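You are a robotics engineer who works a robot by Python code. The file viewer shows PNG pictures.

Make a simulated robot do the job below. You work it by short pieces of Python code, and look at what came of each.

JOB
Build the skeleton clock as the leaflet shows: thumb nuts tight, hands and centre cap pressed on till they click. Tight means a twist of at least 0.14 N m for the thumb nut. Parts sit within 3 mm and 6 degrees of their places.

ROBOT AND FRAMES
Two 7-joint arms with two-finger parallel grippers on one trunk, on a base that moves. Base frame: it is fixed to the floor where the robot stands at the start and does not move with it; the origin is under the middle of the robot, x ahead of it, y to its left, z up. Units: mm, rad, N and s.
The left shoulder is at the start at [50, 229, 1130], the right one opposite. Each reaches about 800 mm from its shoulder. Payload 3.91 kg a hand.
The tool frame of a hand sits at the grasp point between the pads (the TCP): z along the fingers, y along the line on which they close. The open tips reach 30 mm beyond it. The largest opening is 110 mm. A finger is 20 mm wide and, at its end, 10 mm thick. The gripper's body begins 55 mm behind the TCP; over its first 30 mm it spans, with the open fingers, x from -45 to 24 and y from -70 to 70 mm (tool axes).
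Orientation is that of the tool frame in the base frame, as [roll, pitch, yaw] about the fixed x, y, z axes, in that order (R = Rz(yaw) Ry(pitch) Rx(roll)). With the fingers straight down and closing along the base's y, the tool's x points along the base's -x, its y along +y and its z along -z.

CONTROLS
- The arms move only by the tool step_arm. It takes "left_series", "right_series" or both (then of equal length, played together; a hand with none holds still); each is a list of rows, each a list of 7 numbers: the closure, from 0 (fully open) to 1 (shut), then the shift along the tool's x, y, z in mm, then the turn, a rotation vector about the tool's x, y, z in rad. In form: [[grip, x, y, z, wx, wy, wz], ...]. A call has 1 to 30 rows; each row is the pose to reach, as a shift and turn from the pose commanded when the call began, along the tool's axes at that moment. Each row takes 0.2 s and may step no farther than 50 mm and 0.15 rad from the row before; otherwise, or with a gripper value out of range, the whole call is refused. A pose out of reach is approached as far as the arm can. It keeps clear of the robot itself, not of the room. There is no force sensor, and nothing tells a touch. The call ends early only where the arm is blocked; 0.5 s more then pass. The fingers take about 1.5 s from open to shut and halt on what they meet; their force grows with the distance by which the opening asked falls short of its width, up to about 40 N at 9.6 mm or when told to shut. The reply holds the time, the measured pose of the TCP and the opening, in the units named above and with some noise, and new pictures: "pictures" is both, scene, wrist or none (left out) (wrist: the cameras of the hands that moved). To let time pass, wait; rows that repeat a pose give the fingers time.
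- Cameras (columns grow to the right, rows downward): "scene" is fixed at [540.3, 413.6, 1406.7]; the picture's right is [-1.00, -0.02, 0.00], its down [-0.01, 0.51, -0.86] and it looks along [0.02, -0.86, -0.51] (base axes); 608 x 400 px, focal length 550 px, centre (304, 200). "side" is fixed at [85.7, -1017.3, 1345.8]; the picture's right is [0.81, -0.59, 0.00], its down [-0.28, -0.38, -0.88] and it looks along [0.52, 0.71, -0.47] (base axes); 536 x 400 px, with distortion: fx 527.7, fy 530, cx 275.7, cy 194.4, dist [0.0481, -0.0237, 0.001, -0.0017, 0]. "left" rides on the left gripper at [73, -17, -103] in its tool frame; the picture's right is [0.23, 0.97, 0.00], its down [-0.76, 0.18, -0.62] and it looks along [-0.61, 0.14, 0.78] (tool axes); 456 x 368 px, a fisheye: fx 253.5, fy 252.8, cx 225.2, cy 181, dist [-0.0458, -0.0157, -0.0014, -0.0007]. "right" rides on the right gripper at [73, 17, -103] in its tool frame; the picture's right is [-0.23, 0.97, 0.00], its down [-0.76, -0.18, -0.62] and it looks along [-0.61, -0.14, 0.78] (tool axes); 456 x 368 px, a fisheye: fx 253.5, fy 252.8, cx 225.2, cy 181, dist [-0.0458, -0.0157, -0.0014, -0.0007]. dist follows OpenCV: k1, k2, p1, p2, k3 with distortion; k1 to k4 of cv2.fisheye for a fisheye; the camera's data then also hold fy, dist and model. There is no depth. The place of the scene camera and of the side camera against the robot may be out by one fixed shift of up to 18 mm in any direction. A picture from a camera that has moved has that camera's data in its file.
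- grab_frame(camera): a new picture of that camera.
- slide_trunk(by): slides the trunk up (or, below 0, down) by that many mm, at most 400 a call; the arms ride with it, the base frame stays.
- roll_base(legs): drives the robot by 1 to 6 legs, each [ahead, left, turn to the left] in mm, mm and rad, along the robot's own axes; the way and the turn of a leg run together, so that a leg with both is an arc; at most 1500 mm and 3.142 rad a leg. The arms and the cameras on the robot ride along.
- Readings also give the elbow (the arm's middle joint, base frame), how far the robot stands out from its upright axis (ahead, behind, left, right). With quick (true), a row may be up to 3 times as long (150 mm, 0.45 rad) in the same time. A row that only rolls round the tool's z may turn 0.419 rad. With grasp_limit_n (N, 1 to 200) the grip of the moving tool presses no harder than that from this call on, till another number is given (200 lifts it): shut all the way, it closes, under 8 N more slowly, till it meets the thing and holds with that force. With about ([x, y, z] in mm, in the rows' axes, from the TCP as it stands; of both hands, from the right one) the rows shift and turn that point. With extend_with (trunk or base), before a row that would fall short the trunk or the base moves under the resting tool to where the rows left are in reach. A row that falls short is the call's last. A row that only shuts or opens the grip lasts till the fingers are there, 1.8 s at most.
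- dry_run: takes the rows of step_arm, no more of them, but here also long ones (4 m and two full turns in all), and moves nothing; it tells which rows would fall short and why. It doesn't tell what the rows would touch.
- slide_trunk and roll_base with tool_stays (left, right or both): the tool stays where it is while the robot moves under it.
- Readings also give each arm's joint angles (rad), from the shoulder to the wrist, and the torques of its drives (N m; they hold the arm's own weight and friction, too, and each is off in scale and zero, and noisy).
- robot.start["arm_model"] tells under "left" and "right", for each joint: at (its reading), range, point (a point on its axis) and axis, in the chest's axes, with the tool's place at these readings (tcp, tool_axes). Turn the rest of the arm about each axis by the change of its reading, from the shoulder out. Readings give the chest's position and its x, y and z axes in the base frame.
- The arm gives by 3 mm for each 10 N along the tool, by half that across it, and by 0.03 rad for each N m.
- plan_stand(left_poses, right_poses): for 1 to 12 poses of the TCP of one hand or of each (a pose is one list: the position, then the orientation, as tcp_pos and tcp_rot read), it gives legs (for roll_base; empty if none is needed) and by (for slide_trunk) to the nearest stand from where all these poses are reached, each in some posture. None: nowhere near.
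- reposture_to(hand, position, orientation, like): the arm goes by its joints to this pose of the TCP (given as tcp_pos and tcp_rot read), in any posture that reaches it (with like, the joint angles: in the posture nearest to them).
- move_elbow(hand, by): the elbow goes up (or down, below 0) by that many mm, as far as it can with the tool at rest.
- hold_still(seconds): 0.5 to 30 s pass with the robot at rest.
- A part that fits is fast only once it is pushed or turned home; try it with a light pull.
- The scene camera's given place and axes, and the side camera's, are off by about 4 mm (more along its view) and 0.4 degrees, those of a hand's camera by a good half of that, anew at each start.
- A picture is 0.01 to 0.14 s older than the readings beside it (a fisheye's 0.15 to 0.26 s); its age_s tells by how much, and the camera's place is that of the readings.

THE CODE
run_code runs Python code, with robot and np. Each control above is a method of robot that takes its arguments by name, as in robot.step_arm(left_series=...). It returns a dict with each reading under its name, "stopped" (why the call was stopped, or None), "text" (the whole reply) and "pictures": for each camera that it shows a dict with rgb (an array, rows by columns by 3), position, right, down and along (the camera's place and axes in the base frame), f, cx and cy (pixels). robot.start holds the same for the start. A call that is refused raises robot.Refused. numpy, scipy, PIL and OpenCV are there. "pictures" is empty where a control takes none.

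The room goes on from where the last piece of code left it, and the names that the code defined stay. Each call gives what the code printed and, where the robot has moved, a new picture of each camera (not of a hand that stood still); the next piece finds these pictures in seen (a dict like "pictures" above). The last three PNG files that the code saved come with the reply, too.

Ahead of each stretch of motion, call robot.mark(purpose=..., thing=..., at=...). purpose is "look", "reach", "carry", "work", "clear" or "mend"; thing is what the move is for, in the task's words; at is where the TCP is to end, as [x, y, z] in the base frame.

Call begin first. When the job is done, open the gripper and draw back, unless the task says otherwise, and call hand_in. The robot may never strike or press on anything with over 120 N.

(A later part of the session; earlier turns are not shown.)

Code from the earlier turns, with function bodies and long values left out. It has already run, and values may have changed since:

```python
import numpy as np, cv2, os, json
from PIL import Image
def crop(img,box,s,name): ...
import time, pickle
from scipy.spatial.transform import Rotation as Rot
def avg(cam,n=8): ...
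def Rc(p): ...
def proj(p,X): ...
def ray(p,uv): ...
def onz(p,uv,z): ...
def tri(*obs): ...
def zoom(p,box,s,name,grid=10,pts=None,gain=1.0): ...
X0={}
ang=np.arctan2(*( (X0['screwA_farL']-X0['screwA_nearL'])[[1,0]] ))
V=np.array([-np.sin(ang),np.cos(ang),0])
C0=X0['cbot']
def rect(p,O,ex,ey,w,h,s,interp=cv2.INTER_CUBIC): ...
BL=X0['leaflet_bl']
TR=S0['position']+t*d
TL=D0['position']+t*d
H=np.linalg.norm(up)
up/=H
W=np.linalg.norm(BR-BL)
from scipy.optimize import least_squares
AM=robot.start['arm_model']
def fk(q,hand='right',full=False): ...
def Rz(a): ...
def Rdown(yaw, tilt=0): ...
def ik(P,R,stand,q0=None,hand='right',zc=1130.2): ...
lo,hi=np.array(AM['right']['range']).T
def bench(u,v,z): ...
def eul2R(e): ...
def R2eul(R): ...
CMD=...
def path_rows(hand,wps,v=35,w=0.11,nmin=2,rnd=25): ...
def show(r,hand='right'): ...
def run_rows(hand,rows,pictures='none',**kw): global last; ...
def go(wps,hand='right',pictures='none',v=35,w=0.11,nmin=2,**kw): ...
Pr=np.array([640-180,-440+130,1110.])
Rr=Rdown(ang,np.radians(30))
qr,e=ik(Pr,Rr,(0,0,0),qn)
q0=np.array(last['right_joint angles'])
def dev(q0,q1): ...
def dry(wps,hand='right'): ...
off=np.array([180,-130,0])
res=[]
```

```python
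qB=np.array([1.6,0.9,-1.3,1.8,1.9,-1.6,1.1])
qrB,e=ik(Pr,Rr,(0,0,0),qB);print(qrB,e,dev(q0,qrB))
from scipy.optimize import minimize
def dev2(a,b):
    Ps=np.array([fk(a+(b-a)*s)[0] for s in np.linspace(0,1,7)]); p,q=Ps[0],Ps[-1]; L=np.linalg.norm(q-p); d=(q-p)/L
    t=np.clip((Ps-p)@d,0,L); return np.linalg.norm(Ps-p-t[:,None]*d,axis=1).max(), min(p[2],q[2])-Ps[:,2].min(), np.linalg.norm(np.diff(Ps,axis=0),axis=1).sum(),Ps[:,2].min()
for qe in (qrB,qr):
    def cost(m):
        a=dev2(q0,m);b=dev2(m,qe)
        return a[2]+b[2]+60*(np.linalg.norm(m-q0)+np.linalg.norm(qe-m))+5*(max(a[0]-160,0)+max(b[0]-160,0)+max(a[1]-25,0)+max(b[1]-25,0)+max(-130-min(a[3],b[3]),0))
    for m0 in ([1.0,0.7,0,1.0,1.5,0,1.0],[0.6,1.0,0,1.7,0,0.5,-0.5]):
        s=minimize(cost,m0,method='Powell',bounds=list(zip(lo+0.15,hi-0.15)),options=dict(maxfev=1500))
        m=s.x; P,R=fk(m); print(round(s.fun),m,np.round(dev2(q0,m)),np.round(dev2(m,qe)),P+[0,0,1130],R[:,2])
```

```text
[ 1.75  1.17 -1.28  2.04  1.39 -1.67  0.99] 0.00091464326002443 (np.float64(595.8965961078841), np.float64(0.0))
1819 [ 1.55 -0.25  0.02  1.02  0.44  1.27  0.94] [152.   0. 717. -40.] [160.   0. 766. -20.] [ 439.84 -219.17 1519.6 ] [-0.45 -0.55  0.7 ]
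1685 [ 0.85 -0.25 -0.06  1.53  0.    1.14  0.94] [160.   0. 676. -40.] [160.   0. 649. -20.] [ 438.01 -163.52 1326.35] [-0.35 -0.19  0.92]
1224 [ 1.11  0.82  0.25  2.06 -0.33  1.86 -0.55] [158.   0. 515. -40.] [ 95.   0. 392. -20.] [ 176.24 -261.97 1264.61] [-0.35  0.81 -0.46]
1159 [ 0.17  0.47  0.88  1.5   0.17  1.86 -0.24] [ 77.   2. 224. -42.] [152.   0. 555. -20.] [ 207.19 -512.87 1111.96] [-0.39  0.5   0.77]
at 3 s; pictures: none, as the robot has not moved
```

```python
import itertools
res=[]
for m in itertools.product((0.0,0.3,0.6),(0.3,0.6,0.9),(-0.3,0,0.3),(1.0,1.4,1.8),(1.3,1.9,2.5),(-0.5,0,0.5,1.0)):
    m=np.array(list(m)+[0.95]); a=dev2(q0,m)
    if a[0]>200: continue
    b=dev2(m,qrB); P,R=fk(m)
    if b[0]<200 and min(a[3],b[3])>-230: res.append((a[2]+b[2],m,np.round(a),np.round(b),np.round(P+[0,0,1130]),R[:,2]))
print(len(res))
for a in sorted(res,key=lambda a:a[0])[:15]: print(round(a[0]),*a[1:])
```

```text
11
1182 [0.   0.9  0.3  1.8  1.3  1.   0.95] [197.   0. 597. -40.] [166.   0. 585. -20.] [ 393. -549. 1217.] [ 0.21 -0.3   0.93]
1195 [0.   0.6  0.3  1.8  1.3  1.   0.95] [158.   0. 505. -40.] [193.   0. 690. -20.] [ 393. -561. 1119.] [ 0.21 -0.56  0.8 ]
1230 [0.   0.6  0.   1.8  1.3  1.   0.95] [192.   0. 644. -75.] [193.   0. 586. -75.] [ 457. -467. 1055.] [ 0.48 -0.48  0.74]
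1235 [0.   0.9  0.3  1.4  1.3  1.   0.95] [182.   0. 561. -40.] [182.   0. 674. -20.] [ 406. -677. 1121.] [ 0.31 -0.48  0.82]
1256 [0.   0.9  0.3  1.8  1.9  1.   0.95] [190.   0. 577. -40.] [167.   0. 679. -20.] [ 415. -623. 1163.] [ 0.33 -0.69  0.64]
1294 [0.   0.6  0.3  1.4  1.3  1.   0.95] [ 159.    0.  525. -141.] [ 186.    0.  769. -141.] [ 406. -654.  989.] [ 0.31 -0.71  0.64]
1299 [0.   0.6  0.3  1.8  1.9  1.   0.95] [157.   0. 508. -85.] [196.   0. 791. -85.] [ 415. -616. 1045.] [ 0.33 -0.85  0.41]
1316 [0.   0.9  0.3  1.4  1.9  1.   0.95] [174.   0. 532. -72.] [192.   0. 784. -72.] [ 392. -745. 1058.] [ 0.23 -0.84  0.48]
1356 [0.   0.6  0.   1.8  1.9  1.   0.95] [ 197.    0.  664. -153.] [ 197.    0.  693. -153.] [ 478. -517.  977.] [ 0.59 -0.74  0.33]
1359 [0.   0.9  0.3  1.8  2.5  1.   0.95] [196.   0. 602. -51.] [171.   0. 757. -51.] [ 448. -652. 1079.] [ 0.5  -0.84  0.2 ]
1425 [0.   0.6  0.3  1.4  1.9  1.   0.95] [ 161.    0.  539. -222.] [ 190.    0.  886. -222.] [ 392. -701.  908.] [ 0.23 -0.95  0.21]
at 3 s; pictures: none, as the robot has not moved
```

```python
def fkv(Q):
    m=AM['right']; n=len(Q); R=np.tile(np.eye(3),(n,1,1)); t=np.zeros((n,3))
    for i in range(7):
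        a=np.array(m['axis'][i]); a=a/np.linalg.norm(a); p=np.array(m['point'][i])
        Ri=Rot.from_rotvec(np.outer(Q[:,i]-m['at'][i],a)).as_matrix()
        t=np.einsum('nij,nj->ni',R,p-Ri@p)+t; R=R@Ri
    return R@np.array(m['tcp'])+t, R@np.array(m['tool_axes']).T
def seg(A,B,n=9):
    s=np.linspace(0,1,n); Q=A[:,None]+(B-A)[:,None]*s[None,:,None]; P,R=fkv(Q.reshape(-1,7)); P=P.reshape(len(A),n,3); R=R.reshape(len(A),n,3,3)
    a=P[:,0];b=P[:,-1];L=np.linalg.norm(b-a,axis=1);d=(b-a)/L[:,None]; t=np.clip(np.einsum('nkj,nj->nk',P-a[:,None],d),0,L[:,None])
    dv=np.linalg.norm(P-a[:,None]-t[...,None]*d[:,None],axis=2).max(1)
    return dv,np.minimum(a[:,2],b[:,2])-P[...,2].min(1),np.linalg.norm(np.diff(P,axis=1),axis=2).sum(1),P[...,2].min(1),R[...,2,2].max(1),P[:,-1],R[:,-1]
rng=np.random.default_rng(0)
Plook=np.array([640-180,-440+130,1110-1130.]);Rlook=Rdown(ang,0.6)
def cost(Xs):
    M=Xs[:,:7];E=Xs[:,7:]; a=seg(np.tile(q0,(len(M),1)),M); b=seg(M,E); pos=lambda x:np.maximum(x,0)
    c=a[2]+b[2]+np.linalg.norm(b[5]-Plook,axis=1)+250*Rot.from_matrix(b[6]@Rlook.T).magnitude()+60*(np.linalg.norm(M-q0,axis=1)+np.linalg.norm(E-M,axis=1))
    c+=8*(pos(a[0]-170)+pos(b[0]-170)+pos(a[1]-25)+pos(b[1]-25)+pos(-170-np.minimum(a[3],b[3])))+600*pos(np.maximum(a[4],b[4])-0.3)
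    c+=3000*(pos(E[:,2]+0.6)+pos(E[:,5]+0.7))+3000*(pos(Xs-np.r_[hi,hi]+0.15)+pos(np.r_[lo,lo]+0.15-Xs)).sum(1)
    return c,a,b
mu=np.r_[0.3,0.6,0.3,1.6,1.5,0.5,0.95, 1.0,0.9,-0.8,1.8,1.2,-1.1,0.95]; cov=np.eye(14)*0.4**2
for it in range(40):
    Xs=rng.multivariate_normal(mu,cov,1200); c=cost(Xs)[0]; el=Xs[np.argsort(c)[:120]]; d=el-mu; mu=el.mean(0); cov=0.5*cov+0.5*d.T@d/120
c,a,b=cost(mu[None]); print(c,mu[:7],mu[7:]); print([np.round(x,2) for x in a]); print([np.round(x,2) for x in b])
```

```text
[1452.89] [-0.51 -0.25  1.35  2.3   1.82 -0.3   0.9 ] [ 1.18  1.05 -0.6   2.11  1.15 -1.86  0.9 ]
[array([90.1]), array([0.]), array([224.59]), array([-139.15]), array([0.45]), array([[ 128.13, -581.75, -139.15]]), array([[[ 0.54, -0.56,  0.63],
        [ 0.64, -0.2 , -0.74],
        [ 0.54,  0.81,  0.25]]])]
[array([122.73]), array([0.]), array([729.67]), array([-139.15]), array([0.45]), array([[ 460.89, -310.72,  -21.43]]), array([[[-0.8 ,  0.15,  0.58],
        [ 0.13,  0.99, -0.07],
        [-0.59,  0.02, -0.81]]])]
at 3 s; pictures: none, as the robot has not moved
```

```python
cost0=cost
def cost(Xs):
    c,a,b=cost0(Xs); return c+3000*np.maximum(0.15-Xs[:,1],0)+3000*np.maximum(-1.75-Xs[:,12],0),a,b
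cov=np.eye(14)*0.3**2
for it in range(40):
    Xs=rng.multivariate_normal(mu,cov,1200); c=cost(Xs)[0]; el=Xs[np.argsort(c)[:120]]; d=el-mu; mu=el.mean(0); cov=0.5*cov+0.5*d.T@d/120
c,a,b=cost(mu[None]); print(c,mu[:7],mu[7:]); print([np.round(x,2) for x in a]); print([np.round(x,2) for x in b])
for s in np.linspace(0,2,11):
    q=q0+(mu[:7]-q0)*s if s<=1 else mu[:7]+(mu[7:]-mu[:7])*(s-1)
    P,R,pts=fk(q,full=True); print(round(s,1),np.round(P+[0,0,1130]),R[:,2],'elbow',np.round(pts[3]+[0,0,1130]))
```

```text
[1500.22] [-0.65  0.15  1.33  1.97  2.27 -0.2   0.91] [ 1.16  1.11 -0.6   2.14  1.18 -1.75  0.9 ]
[array([65.28]), array([0.]), array([257.14]), array([-121.49]), array([0.41]), array([[ 131.1 , -687.47, -121.49]]), array([[[ 0.34, -0.68,  0.65],
        [ 0.6 , -0.38, -0.71],
        [ 0.73,  0.63,  0.28]]])]
[array([91.08]), array([0.]), array([742.16]), array([-121.49]), array([0.41]), array([[ 460.62, -310.65,  -20.88]]), array([[[-0.78,  0.12,  0.62],
        [ 0.13,  0.99, -0.02],
        [-0.62,  0.06, -0.78]]])]
0.0 [ 164. -571. 1090.] [ 0.  0. -1.] elbow [ 329. -325. 1227.]
0.2 [ 131. -645. 1051.] [-0.48 -0.41 -0.78] elbow [ 343. -319. 1079.]
0.4 [ 111. -703. 1050.] [-0.63 -0.73 -0.26] elbow [ 283. -313.  942.]
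0.6 [ 118. -732. 1054.] [-0.37 -0.9   0.23] elbow [ 163. -307.  851.]
0.8 [ 134. -726. 1040.] [ 0.15 -0.89  0.43] elbow [  13. -301.  830.]
1.0 [ 131. -687. 1009.] [ 0.65 -0.71  0.28] elbow [-129. -295.  885.]
1.2 [ 361. -546. 1054.] [ 0.91 -0.1   0.41] elbow [ -19. -348.  852.]
1.4 [ 459. -364. 1123.] [0.8  0.52 0.31] elbow [  87. -396.  871.]
1.6 [ 472. -241. 1135.] [ 0.61  0.78 -0.12] elbow [ 165. -437.  931.]
1.8 [ 470. -228. 1111.] [ 0.59  0.54 -0.6 ] elbow [ 201. -473. 1010.]
2.0 [ 461. -311. 1109.] [ 0.62 -0.02 -0.78] elbow [ 192. -502. 1086.]
at 3 s; pictures: none, as the robot has not moved
```

```python
fl=lambda a:[float(x) for x in a]
chest=np.array(last['chest position'])
robot.mark(purpose='look',thing='leaflet (elbow turned outward on the way)',at=fl(Pr))
try:
    for q in (mu[:7],mu[7:]):
        P,R=fk(q); R=Rot.from_matrix(R).as_matrix(); P=P+chest
        r=robot.reposture_to(hand='right',position=fl(P),orientation=R2eul(R),like=fl(q))
        CMD['right'].update(P=P.copy(),R=R.copy()); last=r; show(r)
except robot.Refused as e: print('refused',e)
print(last['text'])
```

```text
refused it found no way there; nothing moved
clock: 2.8
left_tcp_pos: [255.7, 377.0, 1032.4]
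left_tcp_rot: [-3.142, 0.002, -2.247]
left_opening: 109.9
left_joint angles: [1.92, 1.726, -1.504, 2.36, -1.309, 1.895, -1.569]
left_joint torques: [2.91, -3.24, 4.44, -2.51, 0.23, 0.1, 0.1]
left_elbow: [21.6, 537.9, 1119.6]
right_tcp_pos: [163.4, -571.4, 1090.0]
right_tcp_rot: [3.141, 0.001, 3.141]
right_opening: 109.9
right_joint angles: [1.883, 0.255, 1.218, 1.888, 1.196, 1.723, 0.916]
right_joint torques: [8.17, -2.77, -5.49, -1.58, 0.01, -0.03, 0.03]
right_elbow: [327.3, -327.1, 1226.8]
left joints allow a turn about the tool's z of: [1.396, -4.538]
trunk travel left (down, up): [-350.0, 153.0]
robot x, y, heading: [-2.0, -3.0, -0.0]
stands out: [398.0, 295.0, 600.0, 641.0]
chest position: [-0.2, 0.5, 1129.9]
chest axes: [[1.0, 0.0, -0.0001], [0.0, 1.0, 0.0001], [0.0001, -0.0001, 1.0]]
at 3 s; pictures: scene, side
```

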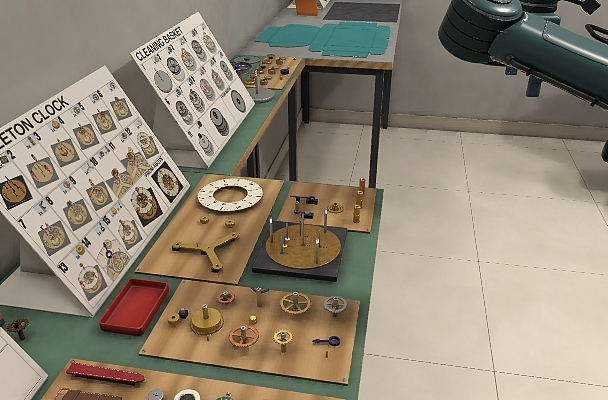

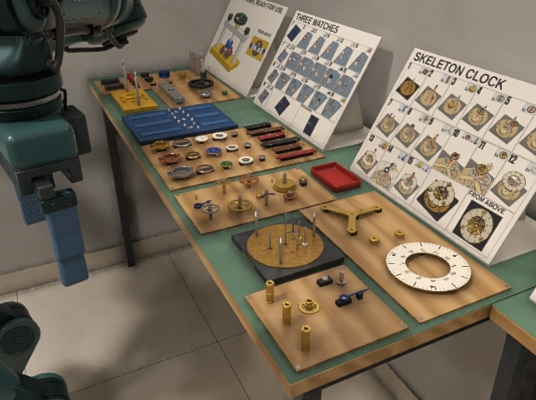

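```python
P,R=fk(mu[:7]); dry([(P+chest,Rot.from_matrix(R).as_matrix(),0)])
cands=[]
for q2min,q1min in ((0.5,-0.6),(0.8,-0.6),(0.5,0.0),(0.8,0.2)):
    def cost(Xs):
        c,a,b=cost0(Xs); return c+3000*np.maximum(q2min-Xs[:,1],0)+3000*np.maximum(q1min-Xs[:,0],0)+3000*np.maximum(-1.75-Xs[:,12],0),a,b
    cov=np.eye(14)*0.3**2; m2=mu.copy()
    for it in range(35):
        Xs=rng.multivariate_normal(m2,cov,1000); c=cost(Xs)[0]; el=Xs[np.argsort(c)[:100]]; d=el-m2; m2=el.mean(0); cov=0.5*cov+0.5*d.T@d/100
    c,a,b=cost(m2[None]); print(c,m2[:7],m2[7:],[np.round(x[0],1) for x in a[:6]],a[6][0][:,2],[np.round(x[0],1) for x in b[:6]]); cands.append(m2)
```

```text
{'stopped': None, 'text': 'every row is in reach', 'every row is in reach': ''}
[1539.18] [-0.6   0.5   1.25  1.56  2.55 -0.18  0.86] [ 1.11  1.1  -0.6   2.06  1.13 -1.75  0.83] [np.float64(68.1), np.float64(0.0), np.float64(329.9), np.float64(-131.8), np.float64(0.3), array([ 174.2, -793. , -131.8])] [ 0.65 -0.73  0.23] [np.float64(101.8), np.float64(0.0), np.float64(737.6), np.float64(-131.8), np.float64(0.3), array([ 477.6, -330.9,  -39.4])]
[1567.43] [-0.59  0.8   1.25  1.17  2.7  -0.32  0.85] [ 1.1   1.13 -0.6   2.02  1.13 -1.75  0.79] [np.float64(54.6), np.float64(0.0), np.float64(370.7), np.float64(-101.2), np.float64(0.3), array([ 189.6, -873.6, -101.2])] [ 0.67 -0.7   0.23] [np.float64(115.1), np.float64(0.0), np.float64(718.3), np.float64(-101.2), np.float64(0.3), array([ 479.8, -351.2,  -43.6])]
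[1591.6] [ 0.    0.5   1.23  1.31  1.94 -0.34  0.79] [ 1.14  1.01 -0.6   1.83  1.03 -1.75  0.66] [np.float64(123.1), np.float64(0.0), np.float64(430.8), np.float64(-166.0), np.float64(0.4), array([ 266.9, -819.2, -166. ])] [ 0.61 -0.75  0.27] [np.float64(125.8), np.float64(0.0), np.float64(694.7), np.float64(-166.0), np.float64(0.3), array([ 525.2, -365.4,  -41.2])]
[1629.62] [ 0.21  0.81  1.18  0.87  1.96 -0.44  0.54] [ 1.24  1.05 -0.6   1.39  1.06 -1.61  0.25] [np.float64(130.6), np.float64(0.0), np.float64(498.5), np.float64(-135.3), np.float64(0.3), array([ 299.4, -895.3, -135.3])] [ 0.63 -0.74  0.23] [np.float64(100.3), np.float64(0.0), np.float64(576.9), np.float64(-135.3), np.float64(0.3), array([ 564. , -493.4,  -26.5])]
at 3 s; pictures: scene, side
```

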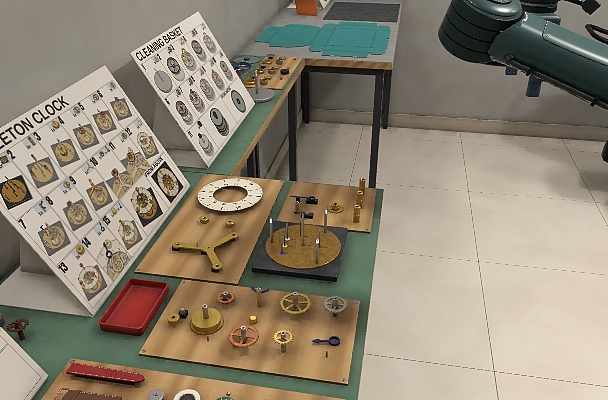

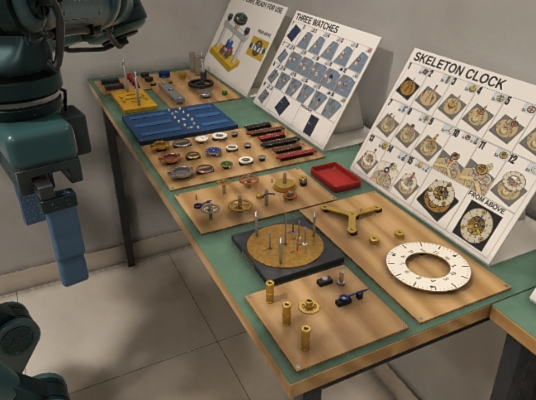

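```python
def repost(q):
    global last
    P,R=fk(q); R=Rot.from_matrix(R).as_matrix(); P=P+chest
    try:
        r=robot.reposture_to(hand='right',position=fl(P),orientation=R2eul(R),like=fl(q))
    except robot.Refused as e:
        print('refused',q,e); return False
    CMD['right'].update(P=P.copy(),R=R.copy()); last=r; show(r); return True
for i in (2,3,1,0):
    if repost(cands[i][:7]):
        print('via',i,cands[i][:7]); q0=np.array(last['right_joint angles']); print(dev(q0,cands[i][7:]))
        if dev(q0,cands[i][7:])[0]<200: repost(cands[i][7:])
        break
```

```text
refused [ 0.    0.5   1.23  1.31  1.94 -0.34  0.79] it found no way there; nothing moved
refused [ 0.21  0.81  1.18  0.87  1.96 -0.44  0.54] it found no way there; nothing moved
refused [-0.59  0.8   1.25  1.17  2.7  -0.32  0.85] it found no way there; nothing moved
refused [-0.6   0.5   1.25  1.56  2.55 -0.18  0.86] it found no way there; nothing moved
at 3 s; pictures: scene, side
```

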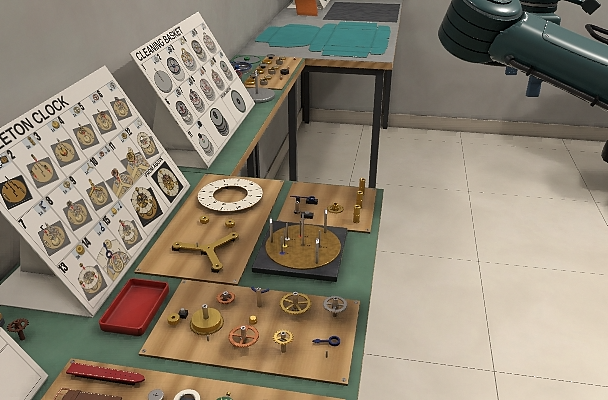

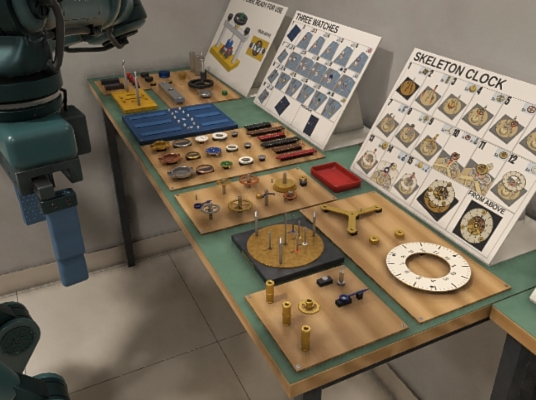

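```python
P,R,pts=fk(np.array(last['left_joint angles']),'left',True); print(P+chest,last['left_tcp_pos'],R2eul(R),last['left_tcp_rot'],pts[3]+chest,last['left_elbow'])
def pose(q):
    P,R=fk(q); return (P+chest,Rot.from_matrix(R).as_matrix(),0)
for c in [mu]+cands:
    qs=[q0+(c[:7]-q0)*s for s in np.linspace(0,1,5)[1:]]+[c[:7]+(c[7:]-c[:7])*s for s in np.linspace(0,1,6)[1:]]
    try: dry([pose(q) for q in qs]+[(X0['hourhand']-off+[0,0,80],Rdown(ang),0)])
    except robot.Refused as e: print(e)
```

```text
[ 255.73  377.27 1032.23] [255.7, 377.0, 1032.4] [-3.1408542161998625, 0.0013496329297824072, -2.2442217224696153] [-3.142, 0.002, -2.247] [  22.87  538.85 1121.52] [21.6, 537.9, 1119.6]
{'stopped': None, 'text': "right hand would fall short: row 9, 10 (row 9: the arm would meet the robot's body; short by 58.0 mm and 0.436 rad; another posture of the arm reaches the last pose; with extend_with the robot looks for a place from which the rows are in reach)", 'right hand would fall short': "row 9, 10 (row 9: the arm would meet the robot's body; short by 58.0 mm and 0.436 rad; another posture of the arm reaches the last pose; with extend_with the robot looks for a place from which the rows are in reach)"}
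{'stopped': None, 'text': "right hand would fall short: row 9, 10 (row 9: the arm would meet the robot's body; short by 23.0 mm and 0.244 rad; another posture of the arm reaches the last pose; with extend_with the robot looks for a place from which the rows are in reach)", 'right hand would fall short': "row 9, 10 (row 9: the arm would meet the robot's body; short by 23.0 mm and 0.244 rad; another posture of the arm reaches the last pose; with extend_with the robot looks for a place from which the rows are in reach)"}
{'stopped': None, 'text': 'right hand would fall short: row 5, 6, 7, 9, 10 (row 5: the arm is stretched; short by 149.0 mm and 3.124 rad; another posture of the arm reaches the last pose; with extend_with the robot looks for a place from which the rows are in reach)', 'right hand would fall short': 'row 5, 6, 7, 9, 10 (row 5: the arm is stretched; short by 149.0 mm and 3.124 rad; another posture of the arm reaches the last pose; with extend_with the robot looks for a place from which the rows are in reach)'}
{'stopped': None, 'text': 'right hand would fall short: row 5, 6, 9, 10 (row 5: the arm is stretched; short by 140.0 mm and 3.037 rad; another posture of the arm reaches the last pose; with extend_with the robot looks for a place from which the rows are in reach)', 'right hand would fall short': 'row 5, 6, 9, 10 (row 5: the arm is stretched; short by 140.0 mm and 3.037 rad; another posture of the arm reaches the last pose; with extend_with the robot looks for a place from which the rows are in reach)'}
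{'stopped': None, 'text': 'right hand would fall short: row 5 (row 5: the arm is stretched; short by 140.0 mm and 3.822 rad; another posture of the arm reaches the last pose; with extend_with the robot looks for a place from which the rows are in reach)', 'right hand would fall short': 'row 5 (row 5: the arm is stretched; short by 140.0 mm and 3.822 rad; another posture of the arm reaches the last pose; with extend_with the robot looks for a place from which the rows are in reach)'}
at 3 s; pictures: scene, side
```

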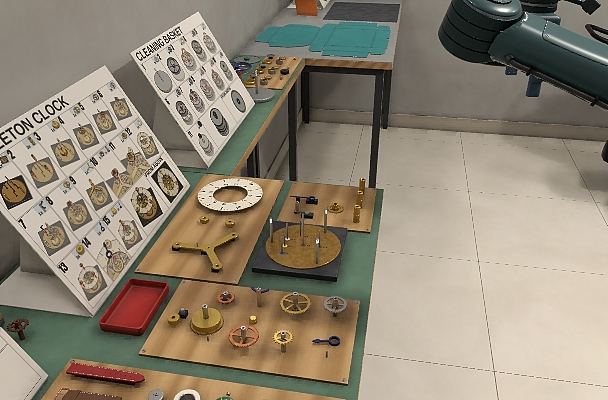

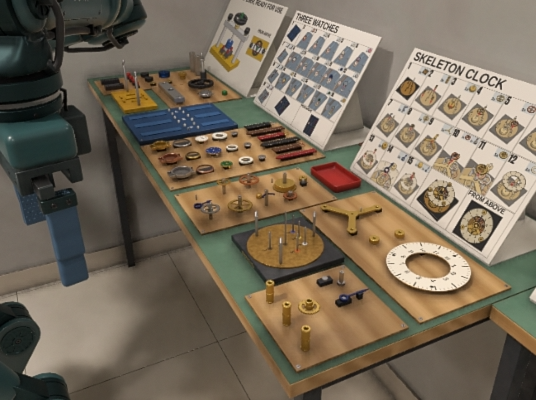

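```python
def dryq(wps,hand='right'):
    c=CMD[hand]; rows=[[w[2]]+fl(c['R'].T@(np.array(w[0])-c['P']))+fl(Rot.from_matrix(c['R'].T@w[1]).as_rotvec()) for w in wps]
    try: return robot.dry_run(**{hand+'_series':rows})['text']
    except robot.Refused as e: return 'REF '+str(e)
SH=np.array([50,-229,1130.])
def via(az,d,z,tilt,azt=None):
    az=np.radians(az); azt=az if azt is None else np.radians(azt)
    ax=np.array([np.sin(azt),-np.cos(azt),0]); R=Rot.from_rotvec(ax*np.radians(tilt)).as_matrix()@Rdown(0)
    return (np.array([SH[0]+d*np.cos(az),SH[1]+d*np.sin(az),z]),R,0)
tail=[(np.array([680,-310,1020.]),Rdown(ang,0.65),0),(X0['pil1']-off+[0,0,80],Rdown(ang),0),(X0['hourhand']-off+[0,0,80],Rdown(ang),0)]
t=time.time()
for az in (-60,-35):
  for d in (620,720):
    for z in (1000,1150):
      for tilt in (60,90,110):
        print(az,d,z,tilt,dryq([via(az,d,z,tilt)]+tail)[:150])
print(time.time()-t)
```

```text
-60 620 1000 60 right hand would fall short: row 4 (row 4: the arm would meet the robot's body; short by 279.0 mm and 0.0 rad; another posture of the arm reaches the 
-60 620 1000 90 right hand would fall short: row 1, 2, 4 (row 1: joint 5 at its end (1 is at the shoulder); short by 65.0 mm and 0.349 rad; another posture of the arm
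-60 620 1000 110 right hand would fall short: row 1, 2, 4 (row 1: joint 5 at its end (1 is at the shoulder); short by 103.0 mm and 0.681 rad; another posture of the ar
-60 620 1150 60 right hand would fall short: row 4 (row 4: the arm would meet the robot's body; short by 279.0 mm and 0.0 rad; another posture of the arm reaches the 
-60 620 1150 90 right hand would fall short: row 1, 2, 4 (row 1: joint 5 at its end (1 is at the shoulder); short by 23.0 mm and 0.122 rad; another posture of the arm
-60 620 1150 110 right hand would fall short: row 1, 2, 4 (row 1: joint 5 at its end (1 is at the shoulder); short by 72.0 mm and 0.489 rad; another posture of the arm
-60 720 1000 60 right hand would fall short: row 4 (row 4: the arm would meet the robot's body; short by 279.0 mm and 0.0 rad; another posture of the arm reaches the 
-60 720 1000 90 right hand would fall short: row 2, 3, 4 (row 2: joint 3, 7 at its end (1 is at the shoulder); short by 245.0 mm and 0.541 rad; another posture of the
-60 720 1000 110 right hand would fall short: row 1, 2, 4 (row 1: joint 5 at its end (1 is at the shoulder); short by 133.0 mm and 0.663 rad; another posture of the ar
-60 720 1150 60 right hand would fall short: row 4 (row 4: the arm would meet the robot's body; short by 279.0 mm and 0.0 rad; another posture of the arm reaches the 
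-60 720 1150 90 right hand would fall short: row 4 (row 4: the arm would meet the robot's body; short by 279.0 mm and 0.0 rad; another posture of the arm reaches the 
-60 720 1150 110 right hand would fall short: row 1, 2, 4 (row 1: joint 5 at its end (1 is at the shoulder); short by 96.0 mm and 0.489 rad; another posture of the arm
-35 620 1000 60 right hand would fall short: row 4 (row 4: the arm would meet the robot's body; short by 280.0 mm and 0.0 rad; another posture of the arm reaches the 
-35 620 1000 90 right hand would fall short: row 1, 2, 4 (row 1: joint 5 at its end (1 is at the shoulder); short by 86.0 mm and 0.332 rad; another posture of the arm
-35 620 1000 110 right hand would fall short: row 1, 2, 4 (row 1: joint 5 at its end (1 is at the shoulder); short by 134.0 mm and 0.628 rad; another posture of the ar
-35 620 1150 60 right hand would fall short: row 4 (row 4: the arm would meet the robot's body; short by 278.0 mm and 0.0 rad; another posture of the arm reaches the 
-35 620 1150 90 right hand would fall short: row 1, 2, 4 (row 1: joint 5 at its end (1 is at the shoulder); short by 33.0 mm and 0.14 rad; another posture of the arm 
-35 620 1150 110 right hand would fall short: row 1, 2, 4 (row 1: joint 5 at its end (1 is at the shoulder); short by 99.0 mm and 0.471 rad; another posture of the arm
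-35 720 1000 60 right hand would fall short: row 4 (row 4: the arm would meet the robot's body; short by 278.0 mm and 0.0 rad; another posture of the arm reaches the 
-35 720 1000 90 right hand would fall short: row 2, 3, 4 (row 2: joint 3, 7 at its end (1 is at the shoulder); short by 230.0 mm and 0.75 rad; another posture of the 
-35 720 1000 110 right hand would fall short: row 1, 2, 4 (row 1: joint 5 at its end (1 is at the shoulder); short by 159.0 mm and 0.628 rad; another posture of the ar
-35 720 1150 60 right hand would fall short: row 4 (row 4: the arm would meet the robot's body; short by 278.0 mm and 0.0 rad; another posture of the arm reaches the 
-35 720 1150 90 right hand would fall short: row 2, 3, 4 (row 2: joint 3, 7 at its end (1 is at the shoulder); short by 246.0 mm and 0.75 rad; another posture of the 
-35 720 1150 110 right hand would fall short: row 1, 2, 4 (row 1: joint 5 at its end (1 is at the shoulder); short by 120.0 mm and 0.471 rad; another posture of the ar
20.927366256713867
at 3 s; pictures: scene, side
```

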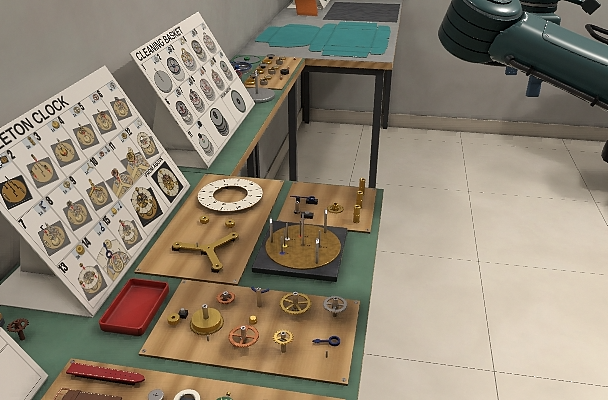

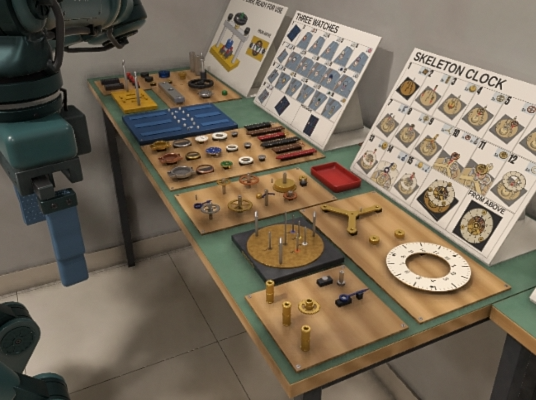

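```python
done=False;t=time.time()
for P,tl in [((460,-310,1110),30),((460,-310,1050),10),((450,-200,1080),45),((350,-330,1080),20),((400,-250,1000),0),((500,-200,1000),60),((450,-250,1200),60),((350,-250,1050),0)]:
    R=Rdown(ang,np.radians(tl)); P=np.array(P,float)
    try:
        r=robot.reposture_to(hand='right',position=fl(P),orientation=R2eul(R))
        CMD['right'].update(P=P.copy(),R=R.copy()); last=r; show(r); done=True; break
    except robot.Refused as e: print(P,tl,e,time.time()-t)
```

```text
[ 460. -310. 1110.] 30 it found no way there; nothing moved 4.6769514083862305
[ 460. -310. 1050.] 10 it found no way there; nothing moved 9.561338901519775
[ 450. -200. 1080.] 45 it found no way there; nothing moved 13.873701572418213
[ 350. -330. 1080.] 20 it found no way there; nothing moved 18.497575521469116
[ 400. -250. 1000.] 0 it found no way there; nothing moved 22.615285873413086
t 10.5 stopped None tcp [ 499.7 -199.7  998.8] err [-0.3  0.3 -1.2] rot err mrad [-0.75  0.32 -1.65] open 109.9
   q [1.628, 0.902, -1.775, 2.265, 0.44, -1.461, 1.676] tau [11.17, 0.18, 6.06, 1.05, -0.8, 0.05, -0.06] chest [0.1, -0.9, 1131.6]
at 11 s; pictures: scene, right, side
```

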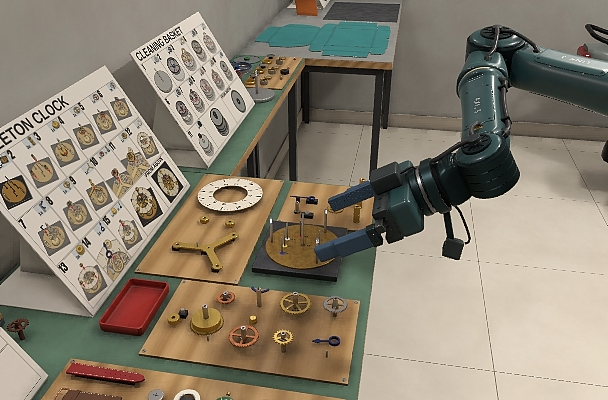

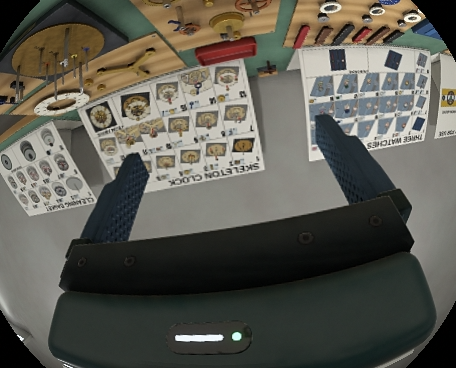

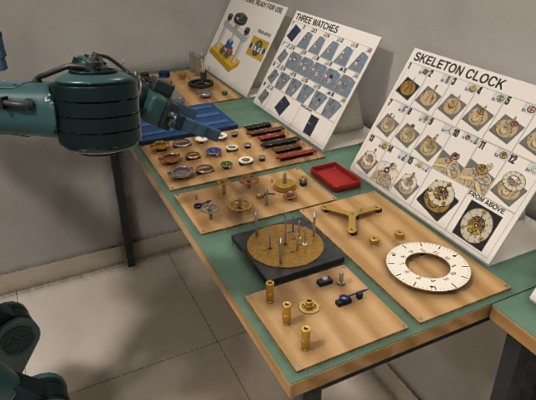

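```python
IM={}
def keep(name,p=None,cam='right'):
    p=dict(p if p is not None else seen[cam]); p['reading']={k:v for k,v in last.items() if k not in('pictures','text')}; p['cmd']={k:np.copy(v) for k,v in CMD['right'].items()}; IM[name]=p
    with open('im_%s.pkl'%name,'wb') as f: pickle.dump(p,f)
    return p
def camtool(p):
    r=p['reading']; R=eul2R(r['right_tcp_rot']); return R.T@(p['position']-r['right_tcp_pos']), R.T@Rc(p)
p=robot.start['pictures']['right']; p=dict(p); p['reading']=robot.start; IM['start']=p
keep('pre'); print(camtool(IM['start'])); print(camtool(IM['pre']))
robot.mark(purpose='look',thing='leaflet, from the stand at the bench',at=[680.,-330.,999.])
r=robot.roll_base(legs=[[182,-127,0]]); last=r; print(r['text'])
```

```text
(array([  73.01,   18.32, -101.46]), array([[-0.23, -0.76, -0.61],
       [ 0.97, -0.18, -0.14],
       [ 0.  , -0.62,  0.78]]))
(array([  71.86,   15.88, -103.24]), array([[-0.23, -0.76, -0.61],
       [ 0.97, -0.18, -0.14],
       [-0.  , -0.62,  0.78]]))
clock: 12.6
left_tcp_pos: [443.5, 248.7, 1031.4]
left_tcp_rot: [3.139, 0.001, -2.244]
left_opening: 109.9
left_joint angles: [2.014, 1.728, -1.602, 2.363, -1.321, 1.904, -1.567]
left_joint torques: [3.69, -3.65, 4.53, -2.68, 0.31, -0.01, 0.1]
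left_elbow: [210.4, 409.5, 1115.2]
right_tcp_pos: [686.5, -328.4, 1000.0]
right_tcp_rot: [-3.141, 1.047, 2.981]
right_opening: 109.9
right_joint angles: [1.628, 0.902, -1.775, 2.265, 0.442, -1.461, 1.674]
right_joint torques: [11.57, -0.73, 5.89, 0.55, -0.85, -0.09, 0.02]
right_elbow: [444.0, -589.4, 1140.3]
trunk travel left (down, up): [-352.0, 151.0]
robot x, y, heading: [186.7, -130.2, 0.001]
stands out: [541.0, 295.0, 600.0, 524.0]
chest position: [187.2, -127.3, 1132.1]
chest axes: [[1.0, 0.0014, -0.0001], [-0.0014, 1.0, 0.0002], [0.0001, -0.0002, 1.0]]
at 13 s; pictures: scene, right, left, side
```

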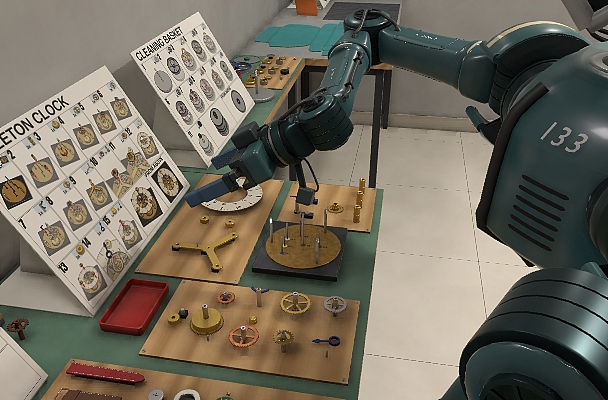

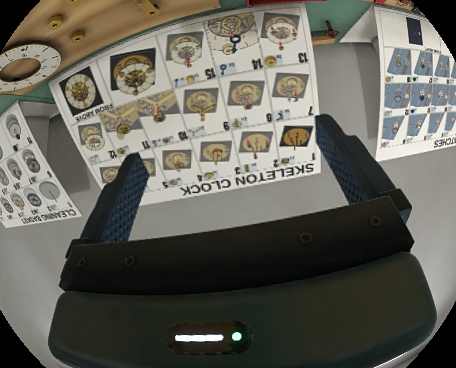

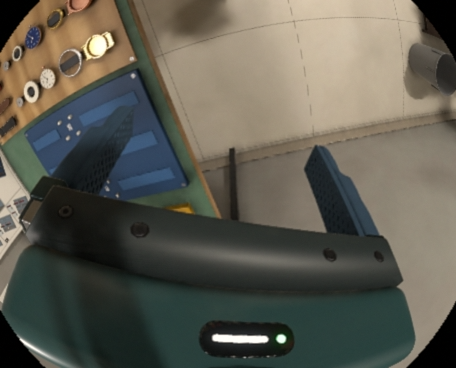

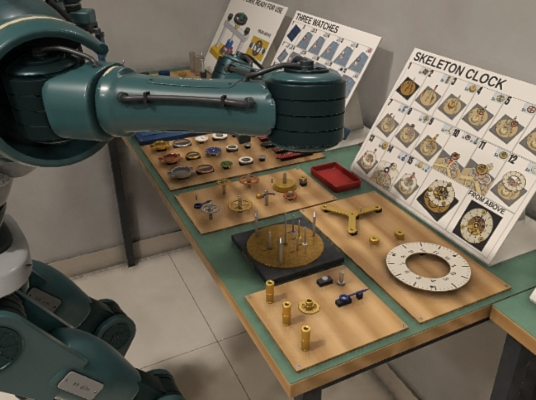

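```python
CMD['right'].update(P=np.array(last['right_tcp_pos'])+[0,0,0],R=Rz(0.0014*-1)@Rdown(ang,np.radians(60)))
CMD['left'].update(P=np.array(last['left_tcp_pos']),R=eul2R(last['left_tcp_rot']))
p=keep('leaf0'); print(p['position'],p['along'],camtool(p)[0]); print(last['pictures'].keys())
t=time.time(); g=robot.grab_frame(camera='right'); print(time.time()-t); p2=g['pictures']['right']; print(p2['position'],p2['along'],p2['right'],p['right'])
Image.fromarray(rect(p,BL+up*H,-V,-up,W,H,3)).save('a.png')
```

```text
[ 566.1 -289.3  988.3] [ 0.95 -0.3   0.13] [  72.7    19.28 -102.49]
dict_keys(['scene'])
17.805405616760254
[ 566.1 -289.3  988.3] [ 0.95 -0.3   0.13] [0.27 0.94 0.2 ] [0.27 0.94 0.2 ]
at 13 s; pictures: a.png
```

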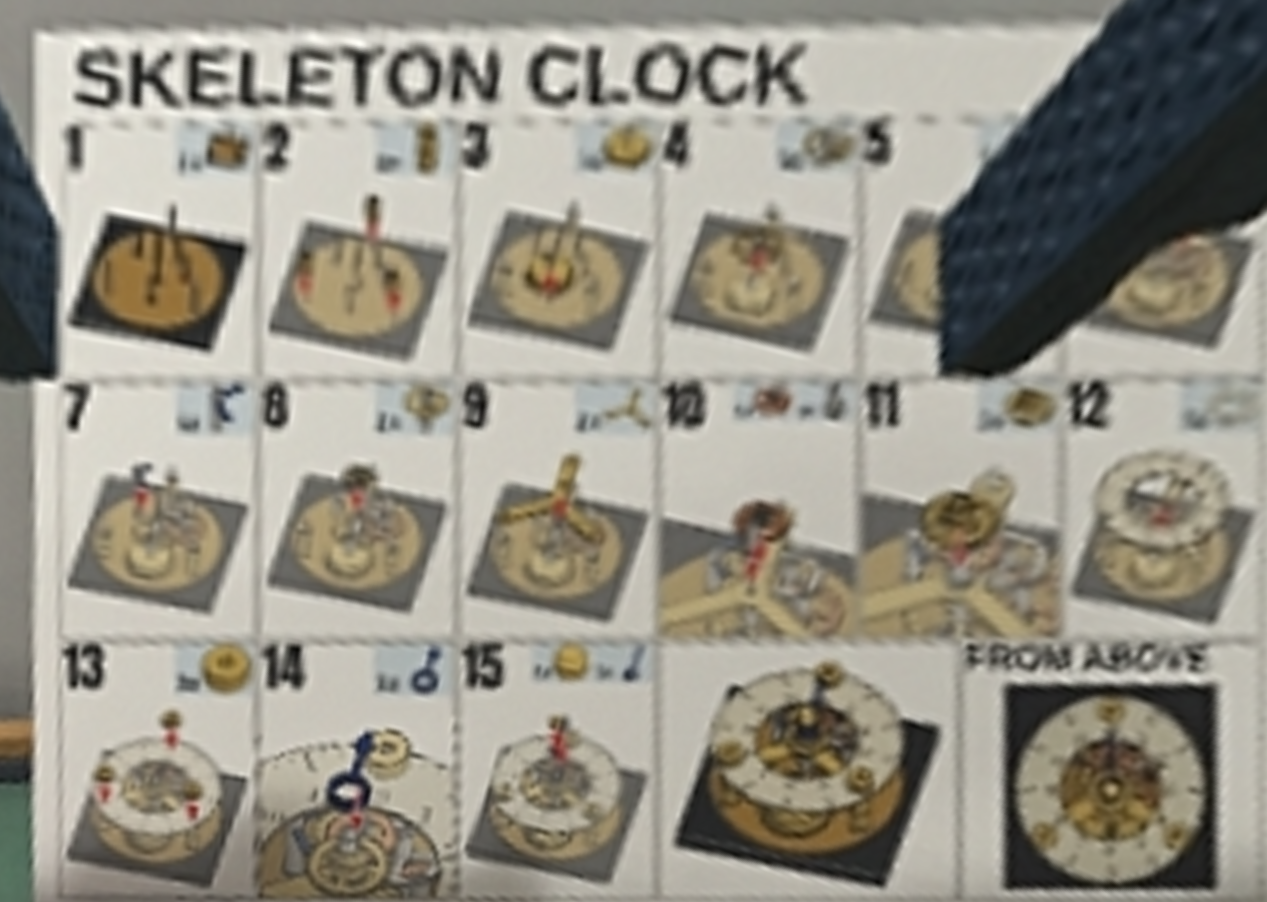

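```python
pts=np.array(list(X0.values()))
zoom(IM['pre'],(0,0,300,130),4.5,'a.png',pts=proj(IM['pre'],pts))
zoom(IM['leaf0'],(0,0,340,210),4,'b.png',pts=proj(IM['leaf0'],np.r_[pts,[TL,TR]]))
zoom(IM['start'],(210,160,350,240),9,'c.png',pts=proj(IM['start'],pts))
```

```text
at 13 s; pictures: a.png, b.png, c.png
```

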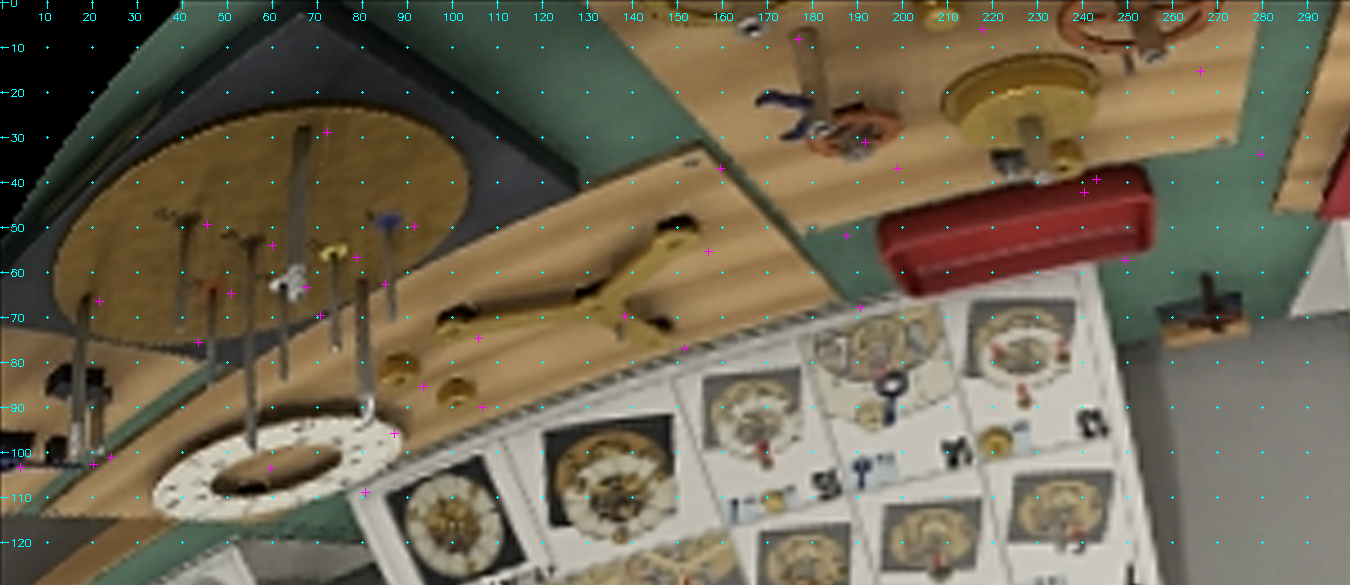

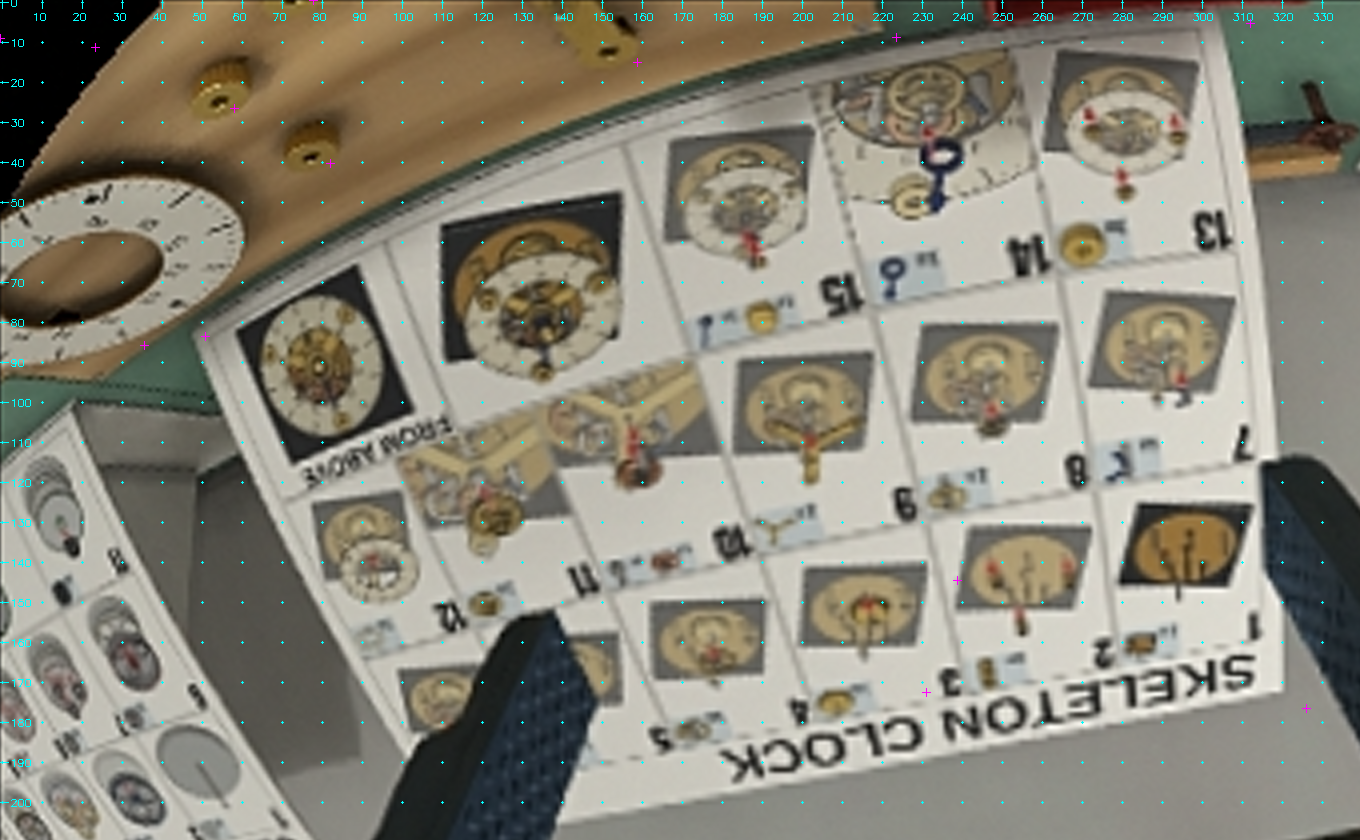

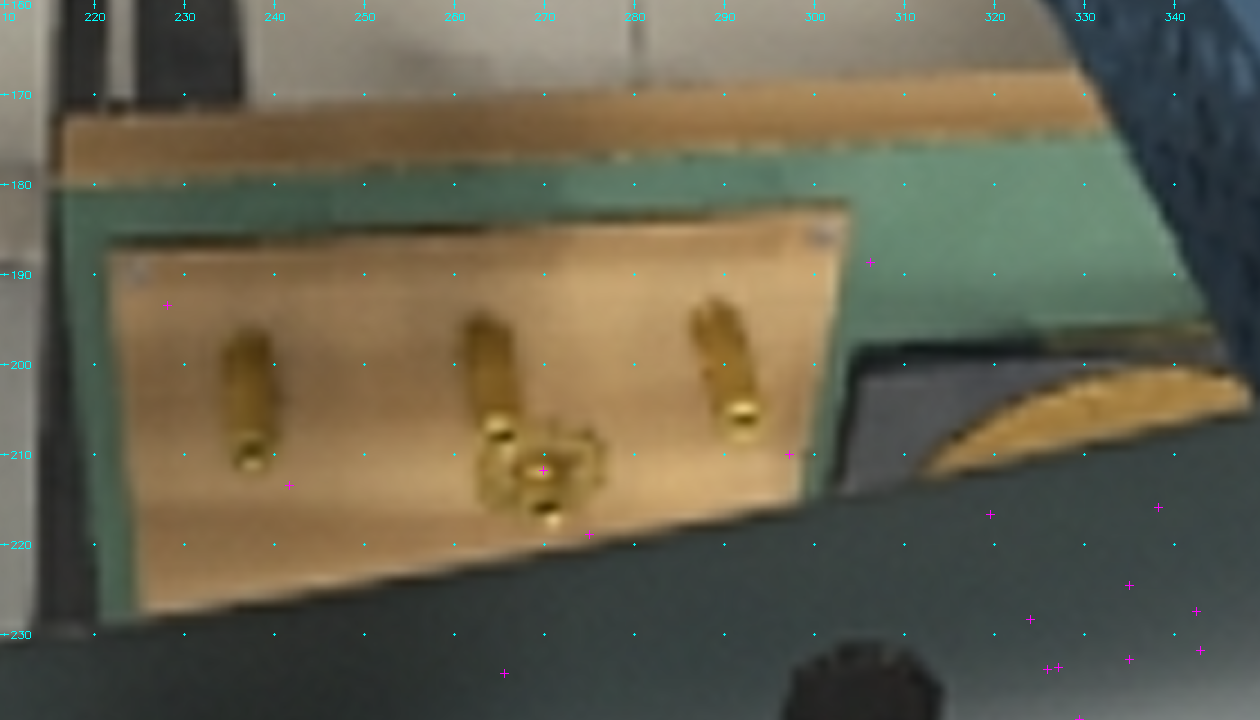

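```python
obs0={'start':{'pil1':(292.2,205.6),'pil2':(265.2,207.7),'pil3':(237.3,209.7),'hourwheel':(270.3,216),'screwC':(301,185.5),'screwC2':(224.5,189.5)},
'pre':{'stud1bot':(66.7,28),'cbot':(55.5,53),'red':(46.5,63.5),'yellow':(73.5,55.3),'blue':(85.7,48.5),'barrelpin':(41,48.5),'stud2bot':(18.5,65.7),'stud3bot':(80,62),'screwB':(153.3,35.7),'screwA_farL':(271.3,31),'leaflet_br':(76.5,107.3),'nut1':(88.3,83),'nut2':(100.8,87.8)},
'leaf0':{'nut1':(54.3,25),'nut2':(77,38.7),'bridge2':(151.7,12.5),'leaflet_br':(47.7,82.3)}}
def f(s):
    return np.concatenate([(proj(IM[n],X0[k]+s[:3]+np.cross([0,0,s[3]],X0[k]-C0))[0]-uv) for n,o in obs0.items() for k,uv in o.items()])
s=least_squares(f,np.zeros(4)); print(s.x,s.x[3]*57.3); print(s.fun.reshape(-1,2).T)
SHIFT=s.x[:3].copy()
X1={k:X+SHIFT for k,X in X0.items()}; C1=X1['cbot']
for k in('cbot','pil1','pil2','pil3'): print(k,X1[k])
```

```text
[-2.09 -8.68 -7.43 -0.  ] -0.20956917716292991
[[ 0.18 -0.03 -0.26  0.27  0.51 -0.7  -0.02 -0.2   0.19  0.19  0.41  0.12 -0.17  0.05 -0.34  1.76  0.94  0.78  1.46 -2.   -1.11 -1.5  -0.74]
 [ 1.66  1.16  0.73  0.27  0.69  1.12 -0.48 -0.65 -0.66 -0.43 -0.51 -0.77 -0.83 -1.13 -0.83  0.01  0.18  0.54  0.52  0.7   0.26  0.47 -0.3 ]]
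cbot [ 558.93 -405.21  819.17]
pil1 [ 456.28 -502.29  843.03]
pil2 [ 447.2  -556.59  842.83]
pil3 [ 438.63 -611.2   842.59]
at 13 s; pictures: none, as the robot has not moved
```

```python
TLt=BL+up*H+SHIFT; nrm=np.cross(-V,up); nrm*=np.sign(nrm[2]); print(nrm)
T=TLt-V*215-up*212
R=Rdown(ang+0.05,np.radians(37)); cam=T+190*nrm; P=cam-R@[73,17,-103]
for pt in ([0,0,30],[-10,0,30],[-45,70,-55],[-45,-70,-55]): print(((P+R@pt)-T)@nrm)
print(P,cam,dryq([(P,R,1.0)]))
robot.mark(purpose='look',thing='leaflet',at=fl(P))
r=go([(P,R,0.97)],v=30,w=0.08,nmin=8)
```

```text
[-0.85  0.14  0.5 ]
38.47028648538883
34.57568289350907
102.17584761775204
96.11774126671271
[ 846.39 -449.89  939.95] [ 728.73 -419.63  978.27] every row is in reach
t 14.7 stopped None tcp [ 848.  -449.2  939.2] err [ 1.61  0.69 -0.75] rot err mrad [ 2.72 -1.53  5.9 ] open 2.6
   q [1.602, 0.806, -1.761, 1.328, 1.178, -0.915, 0.812] tau [15.4, 0.49, 6.64, 0.1, -0.47, 0.41, 0.05] chest [187.6, -127.6, 1133.3]
at 15 s; pictures: scene, right, side
```

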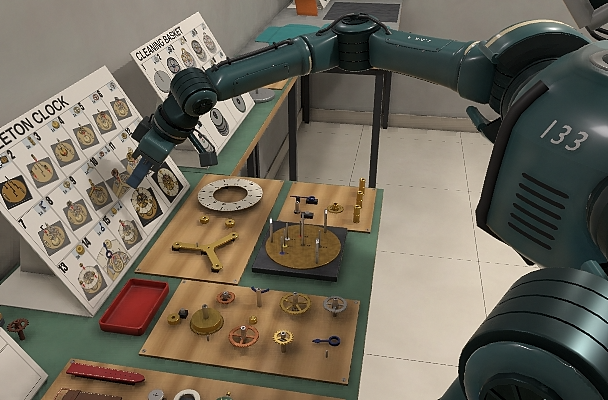

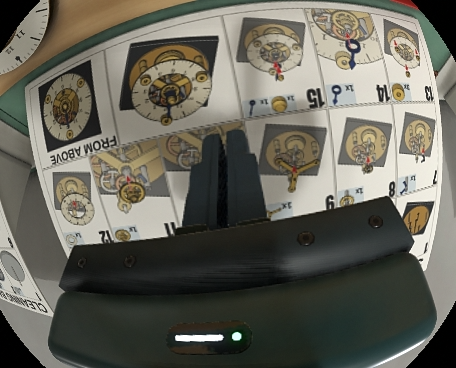

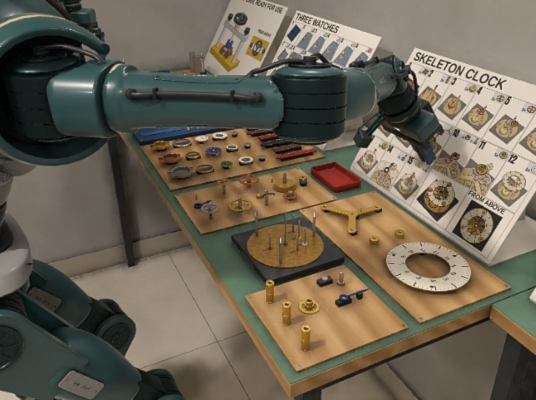

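```python
p=keep('leaf1'); print(camtool(p)[0])
Image.fromarray(rect(p,TLt-up*110,-V,-up,220,190,6,cv2.INTER_LANCZOS4)).save('a.png')
Image.fromarray(rect(p,TLt-up*110-V*205,-V,-up,220,190,6,cv2.INTER_LANCZOS4)).save('b.png')
zoom(p,(170,115,285,240),9,'c.png',gain=2.2)
```

```text
[  73.59   17.51 -102.66]
at 15 s; pictures: a.png, b.png, c.png
```

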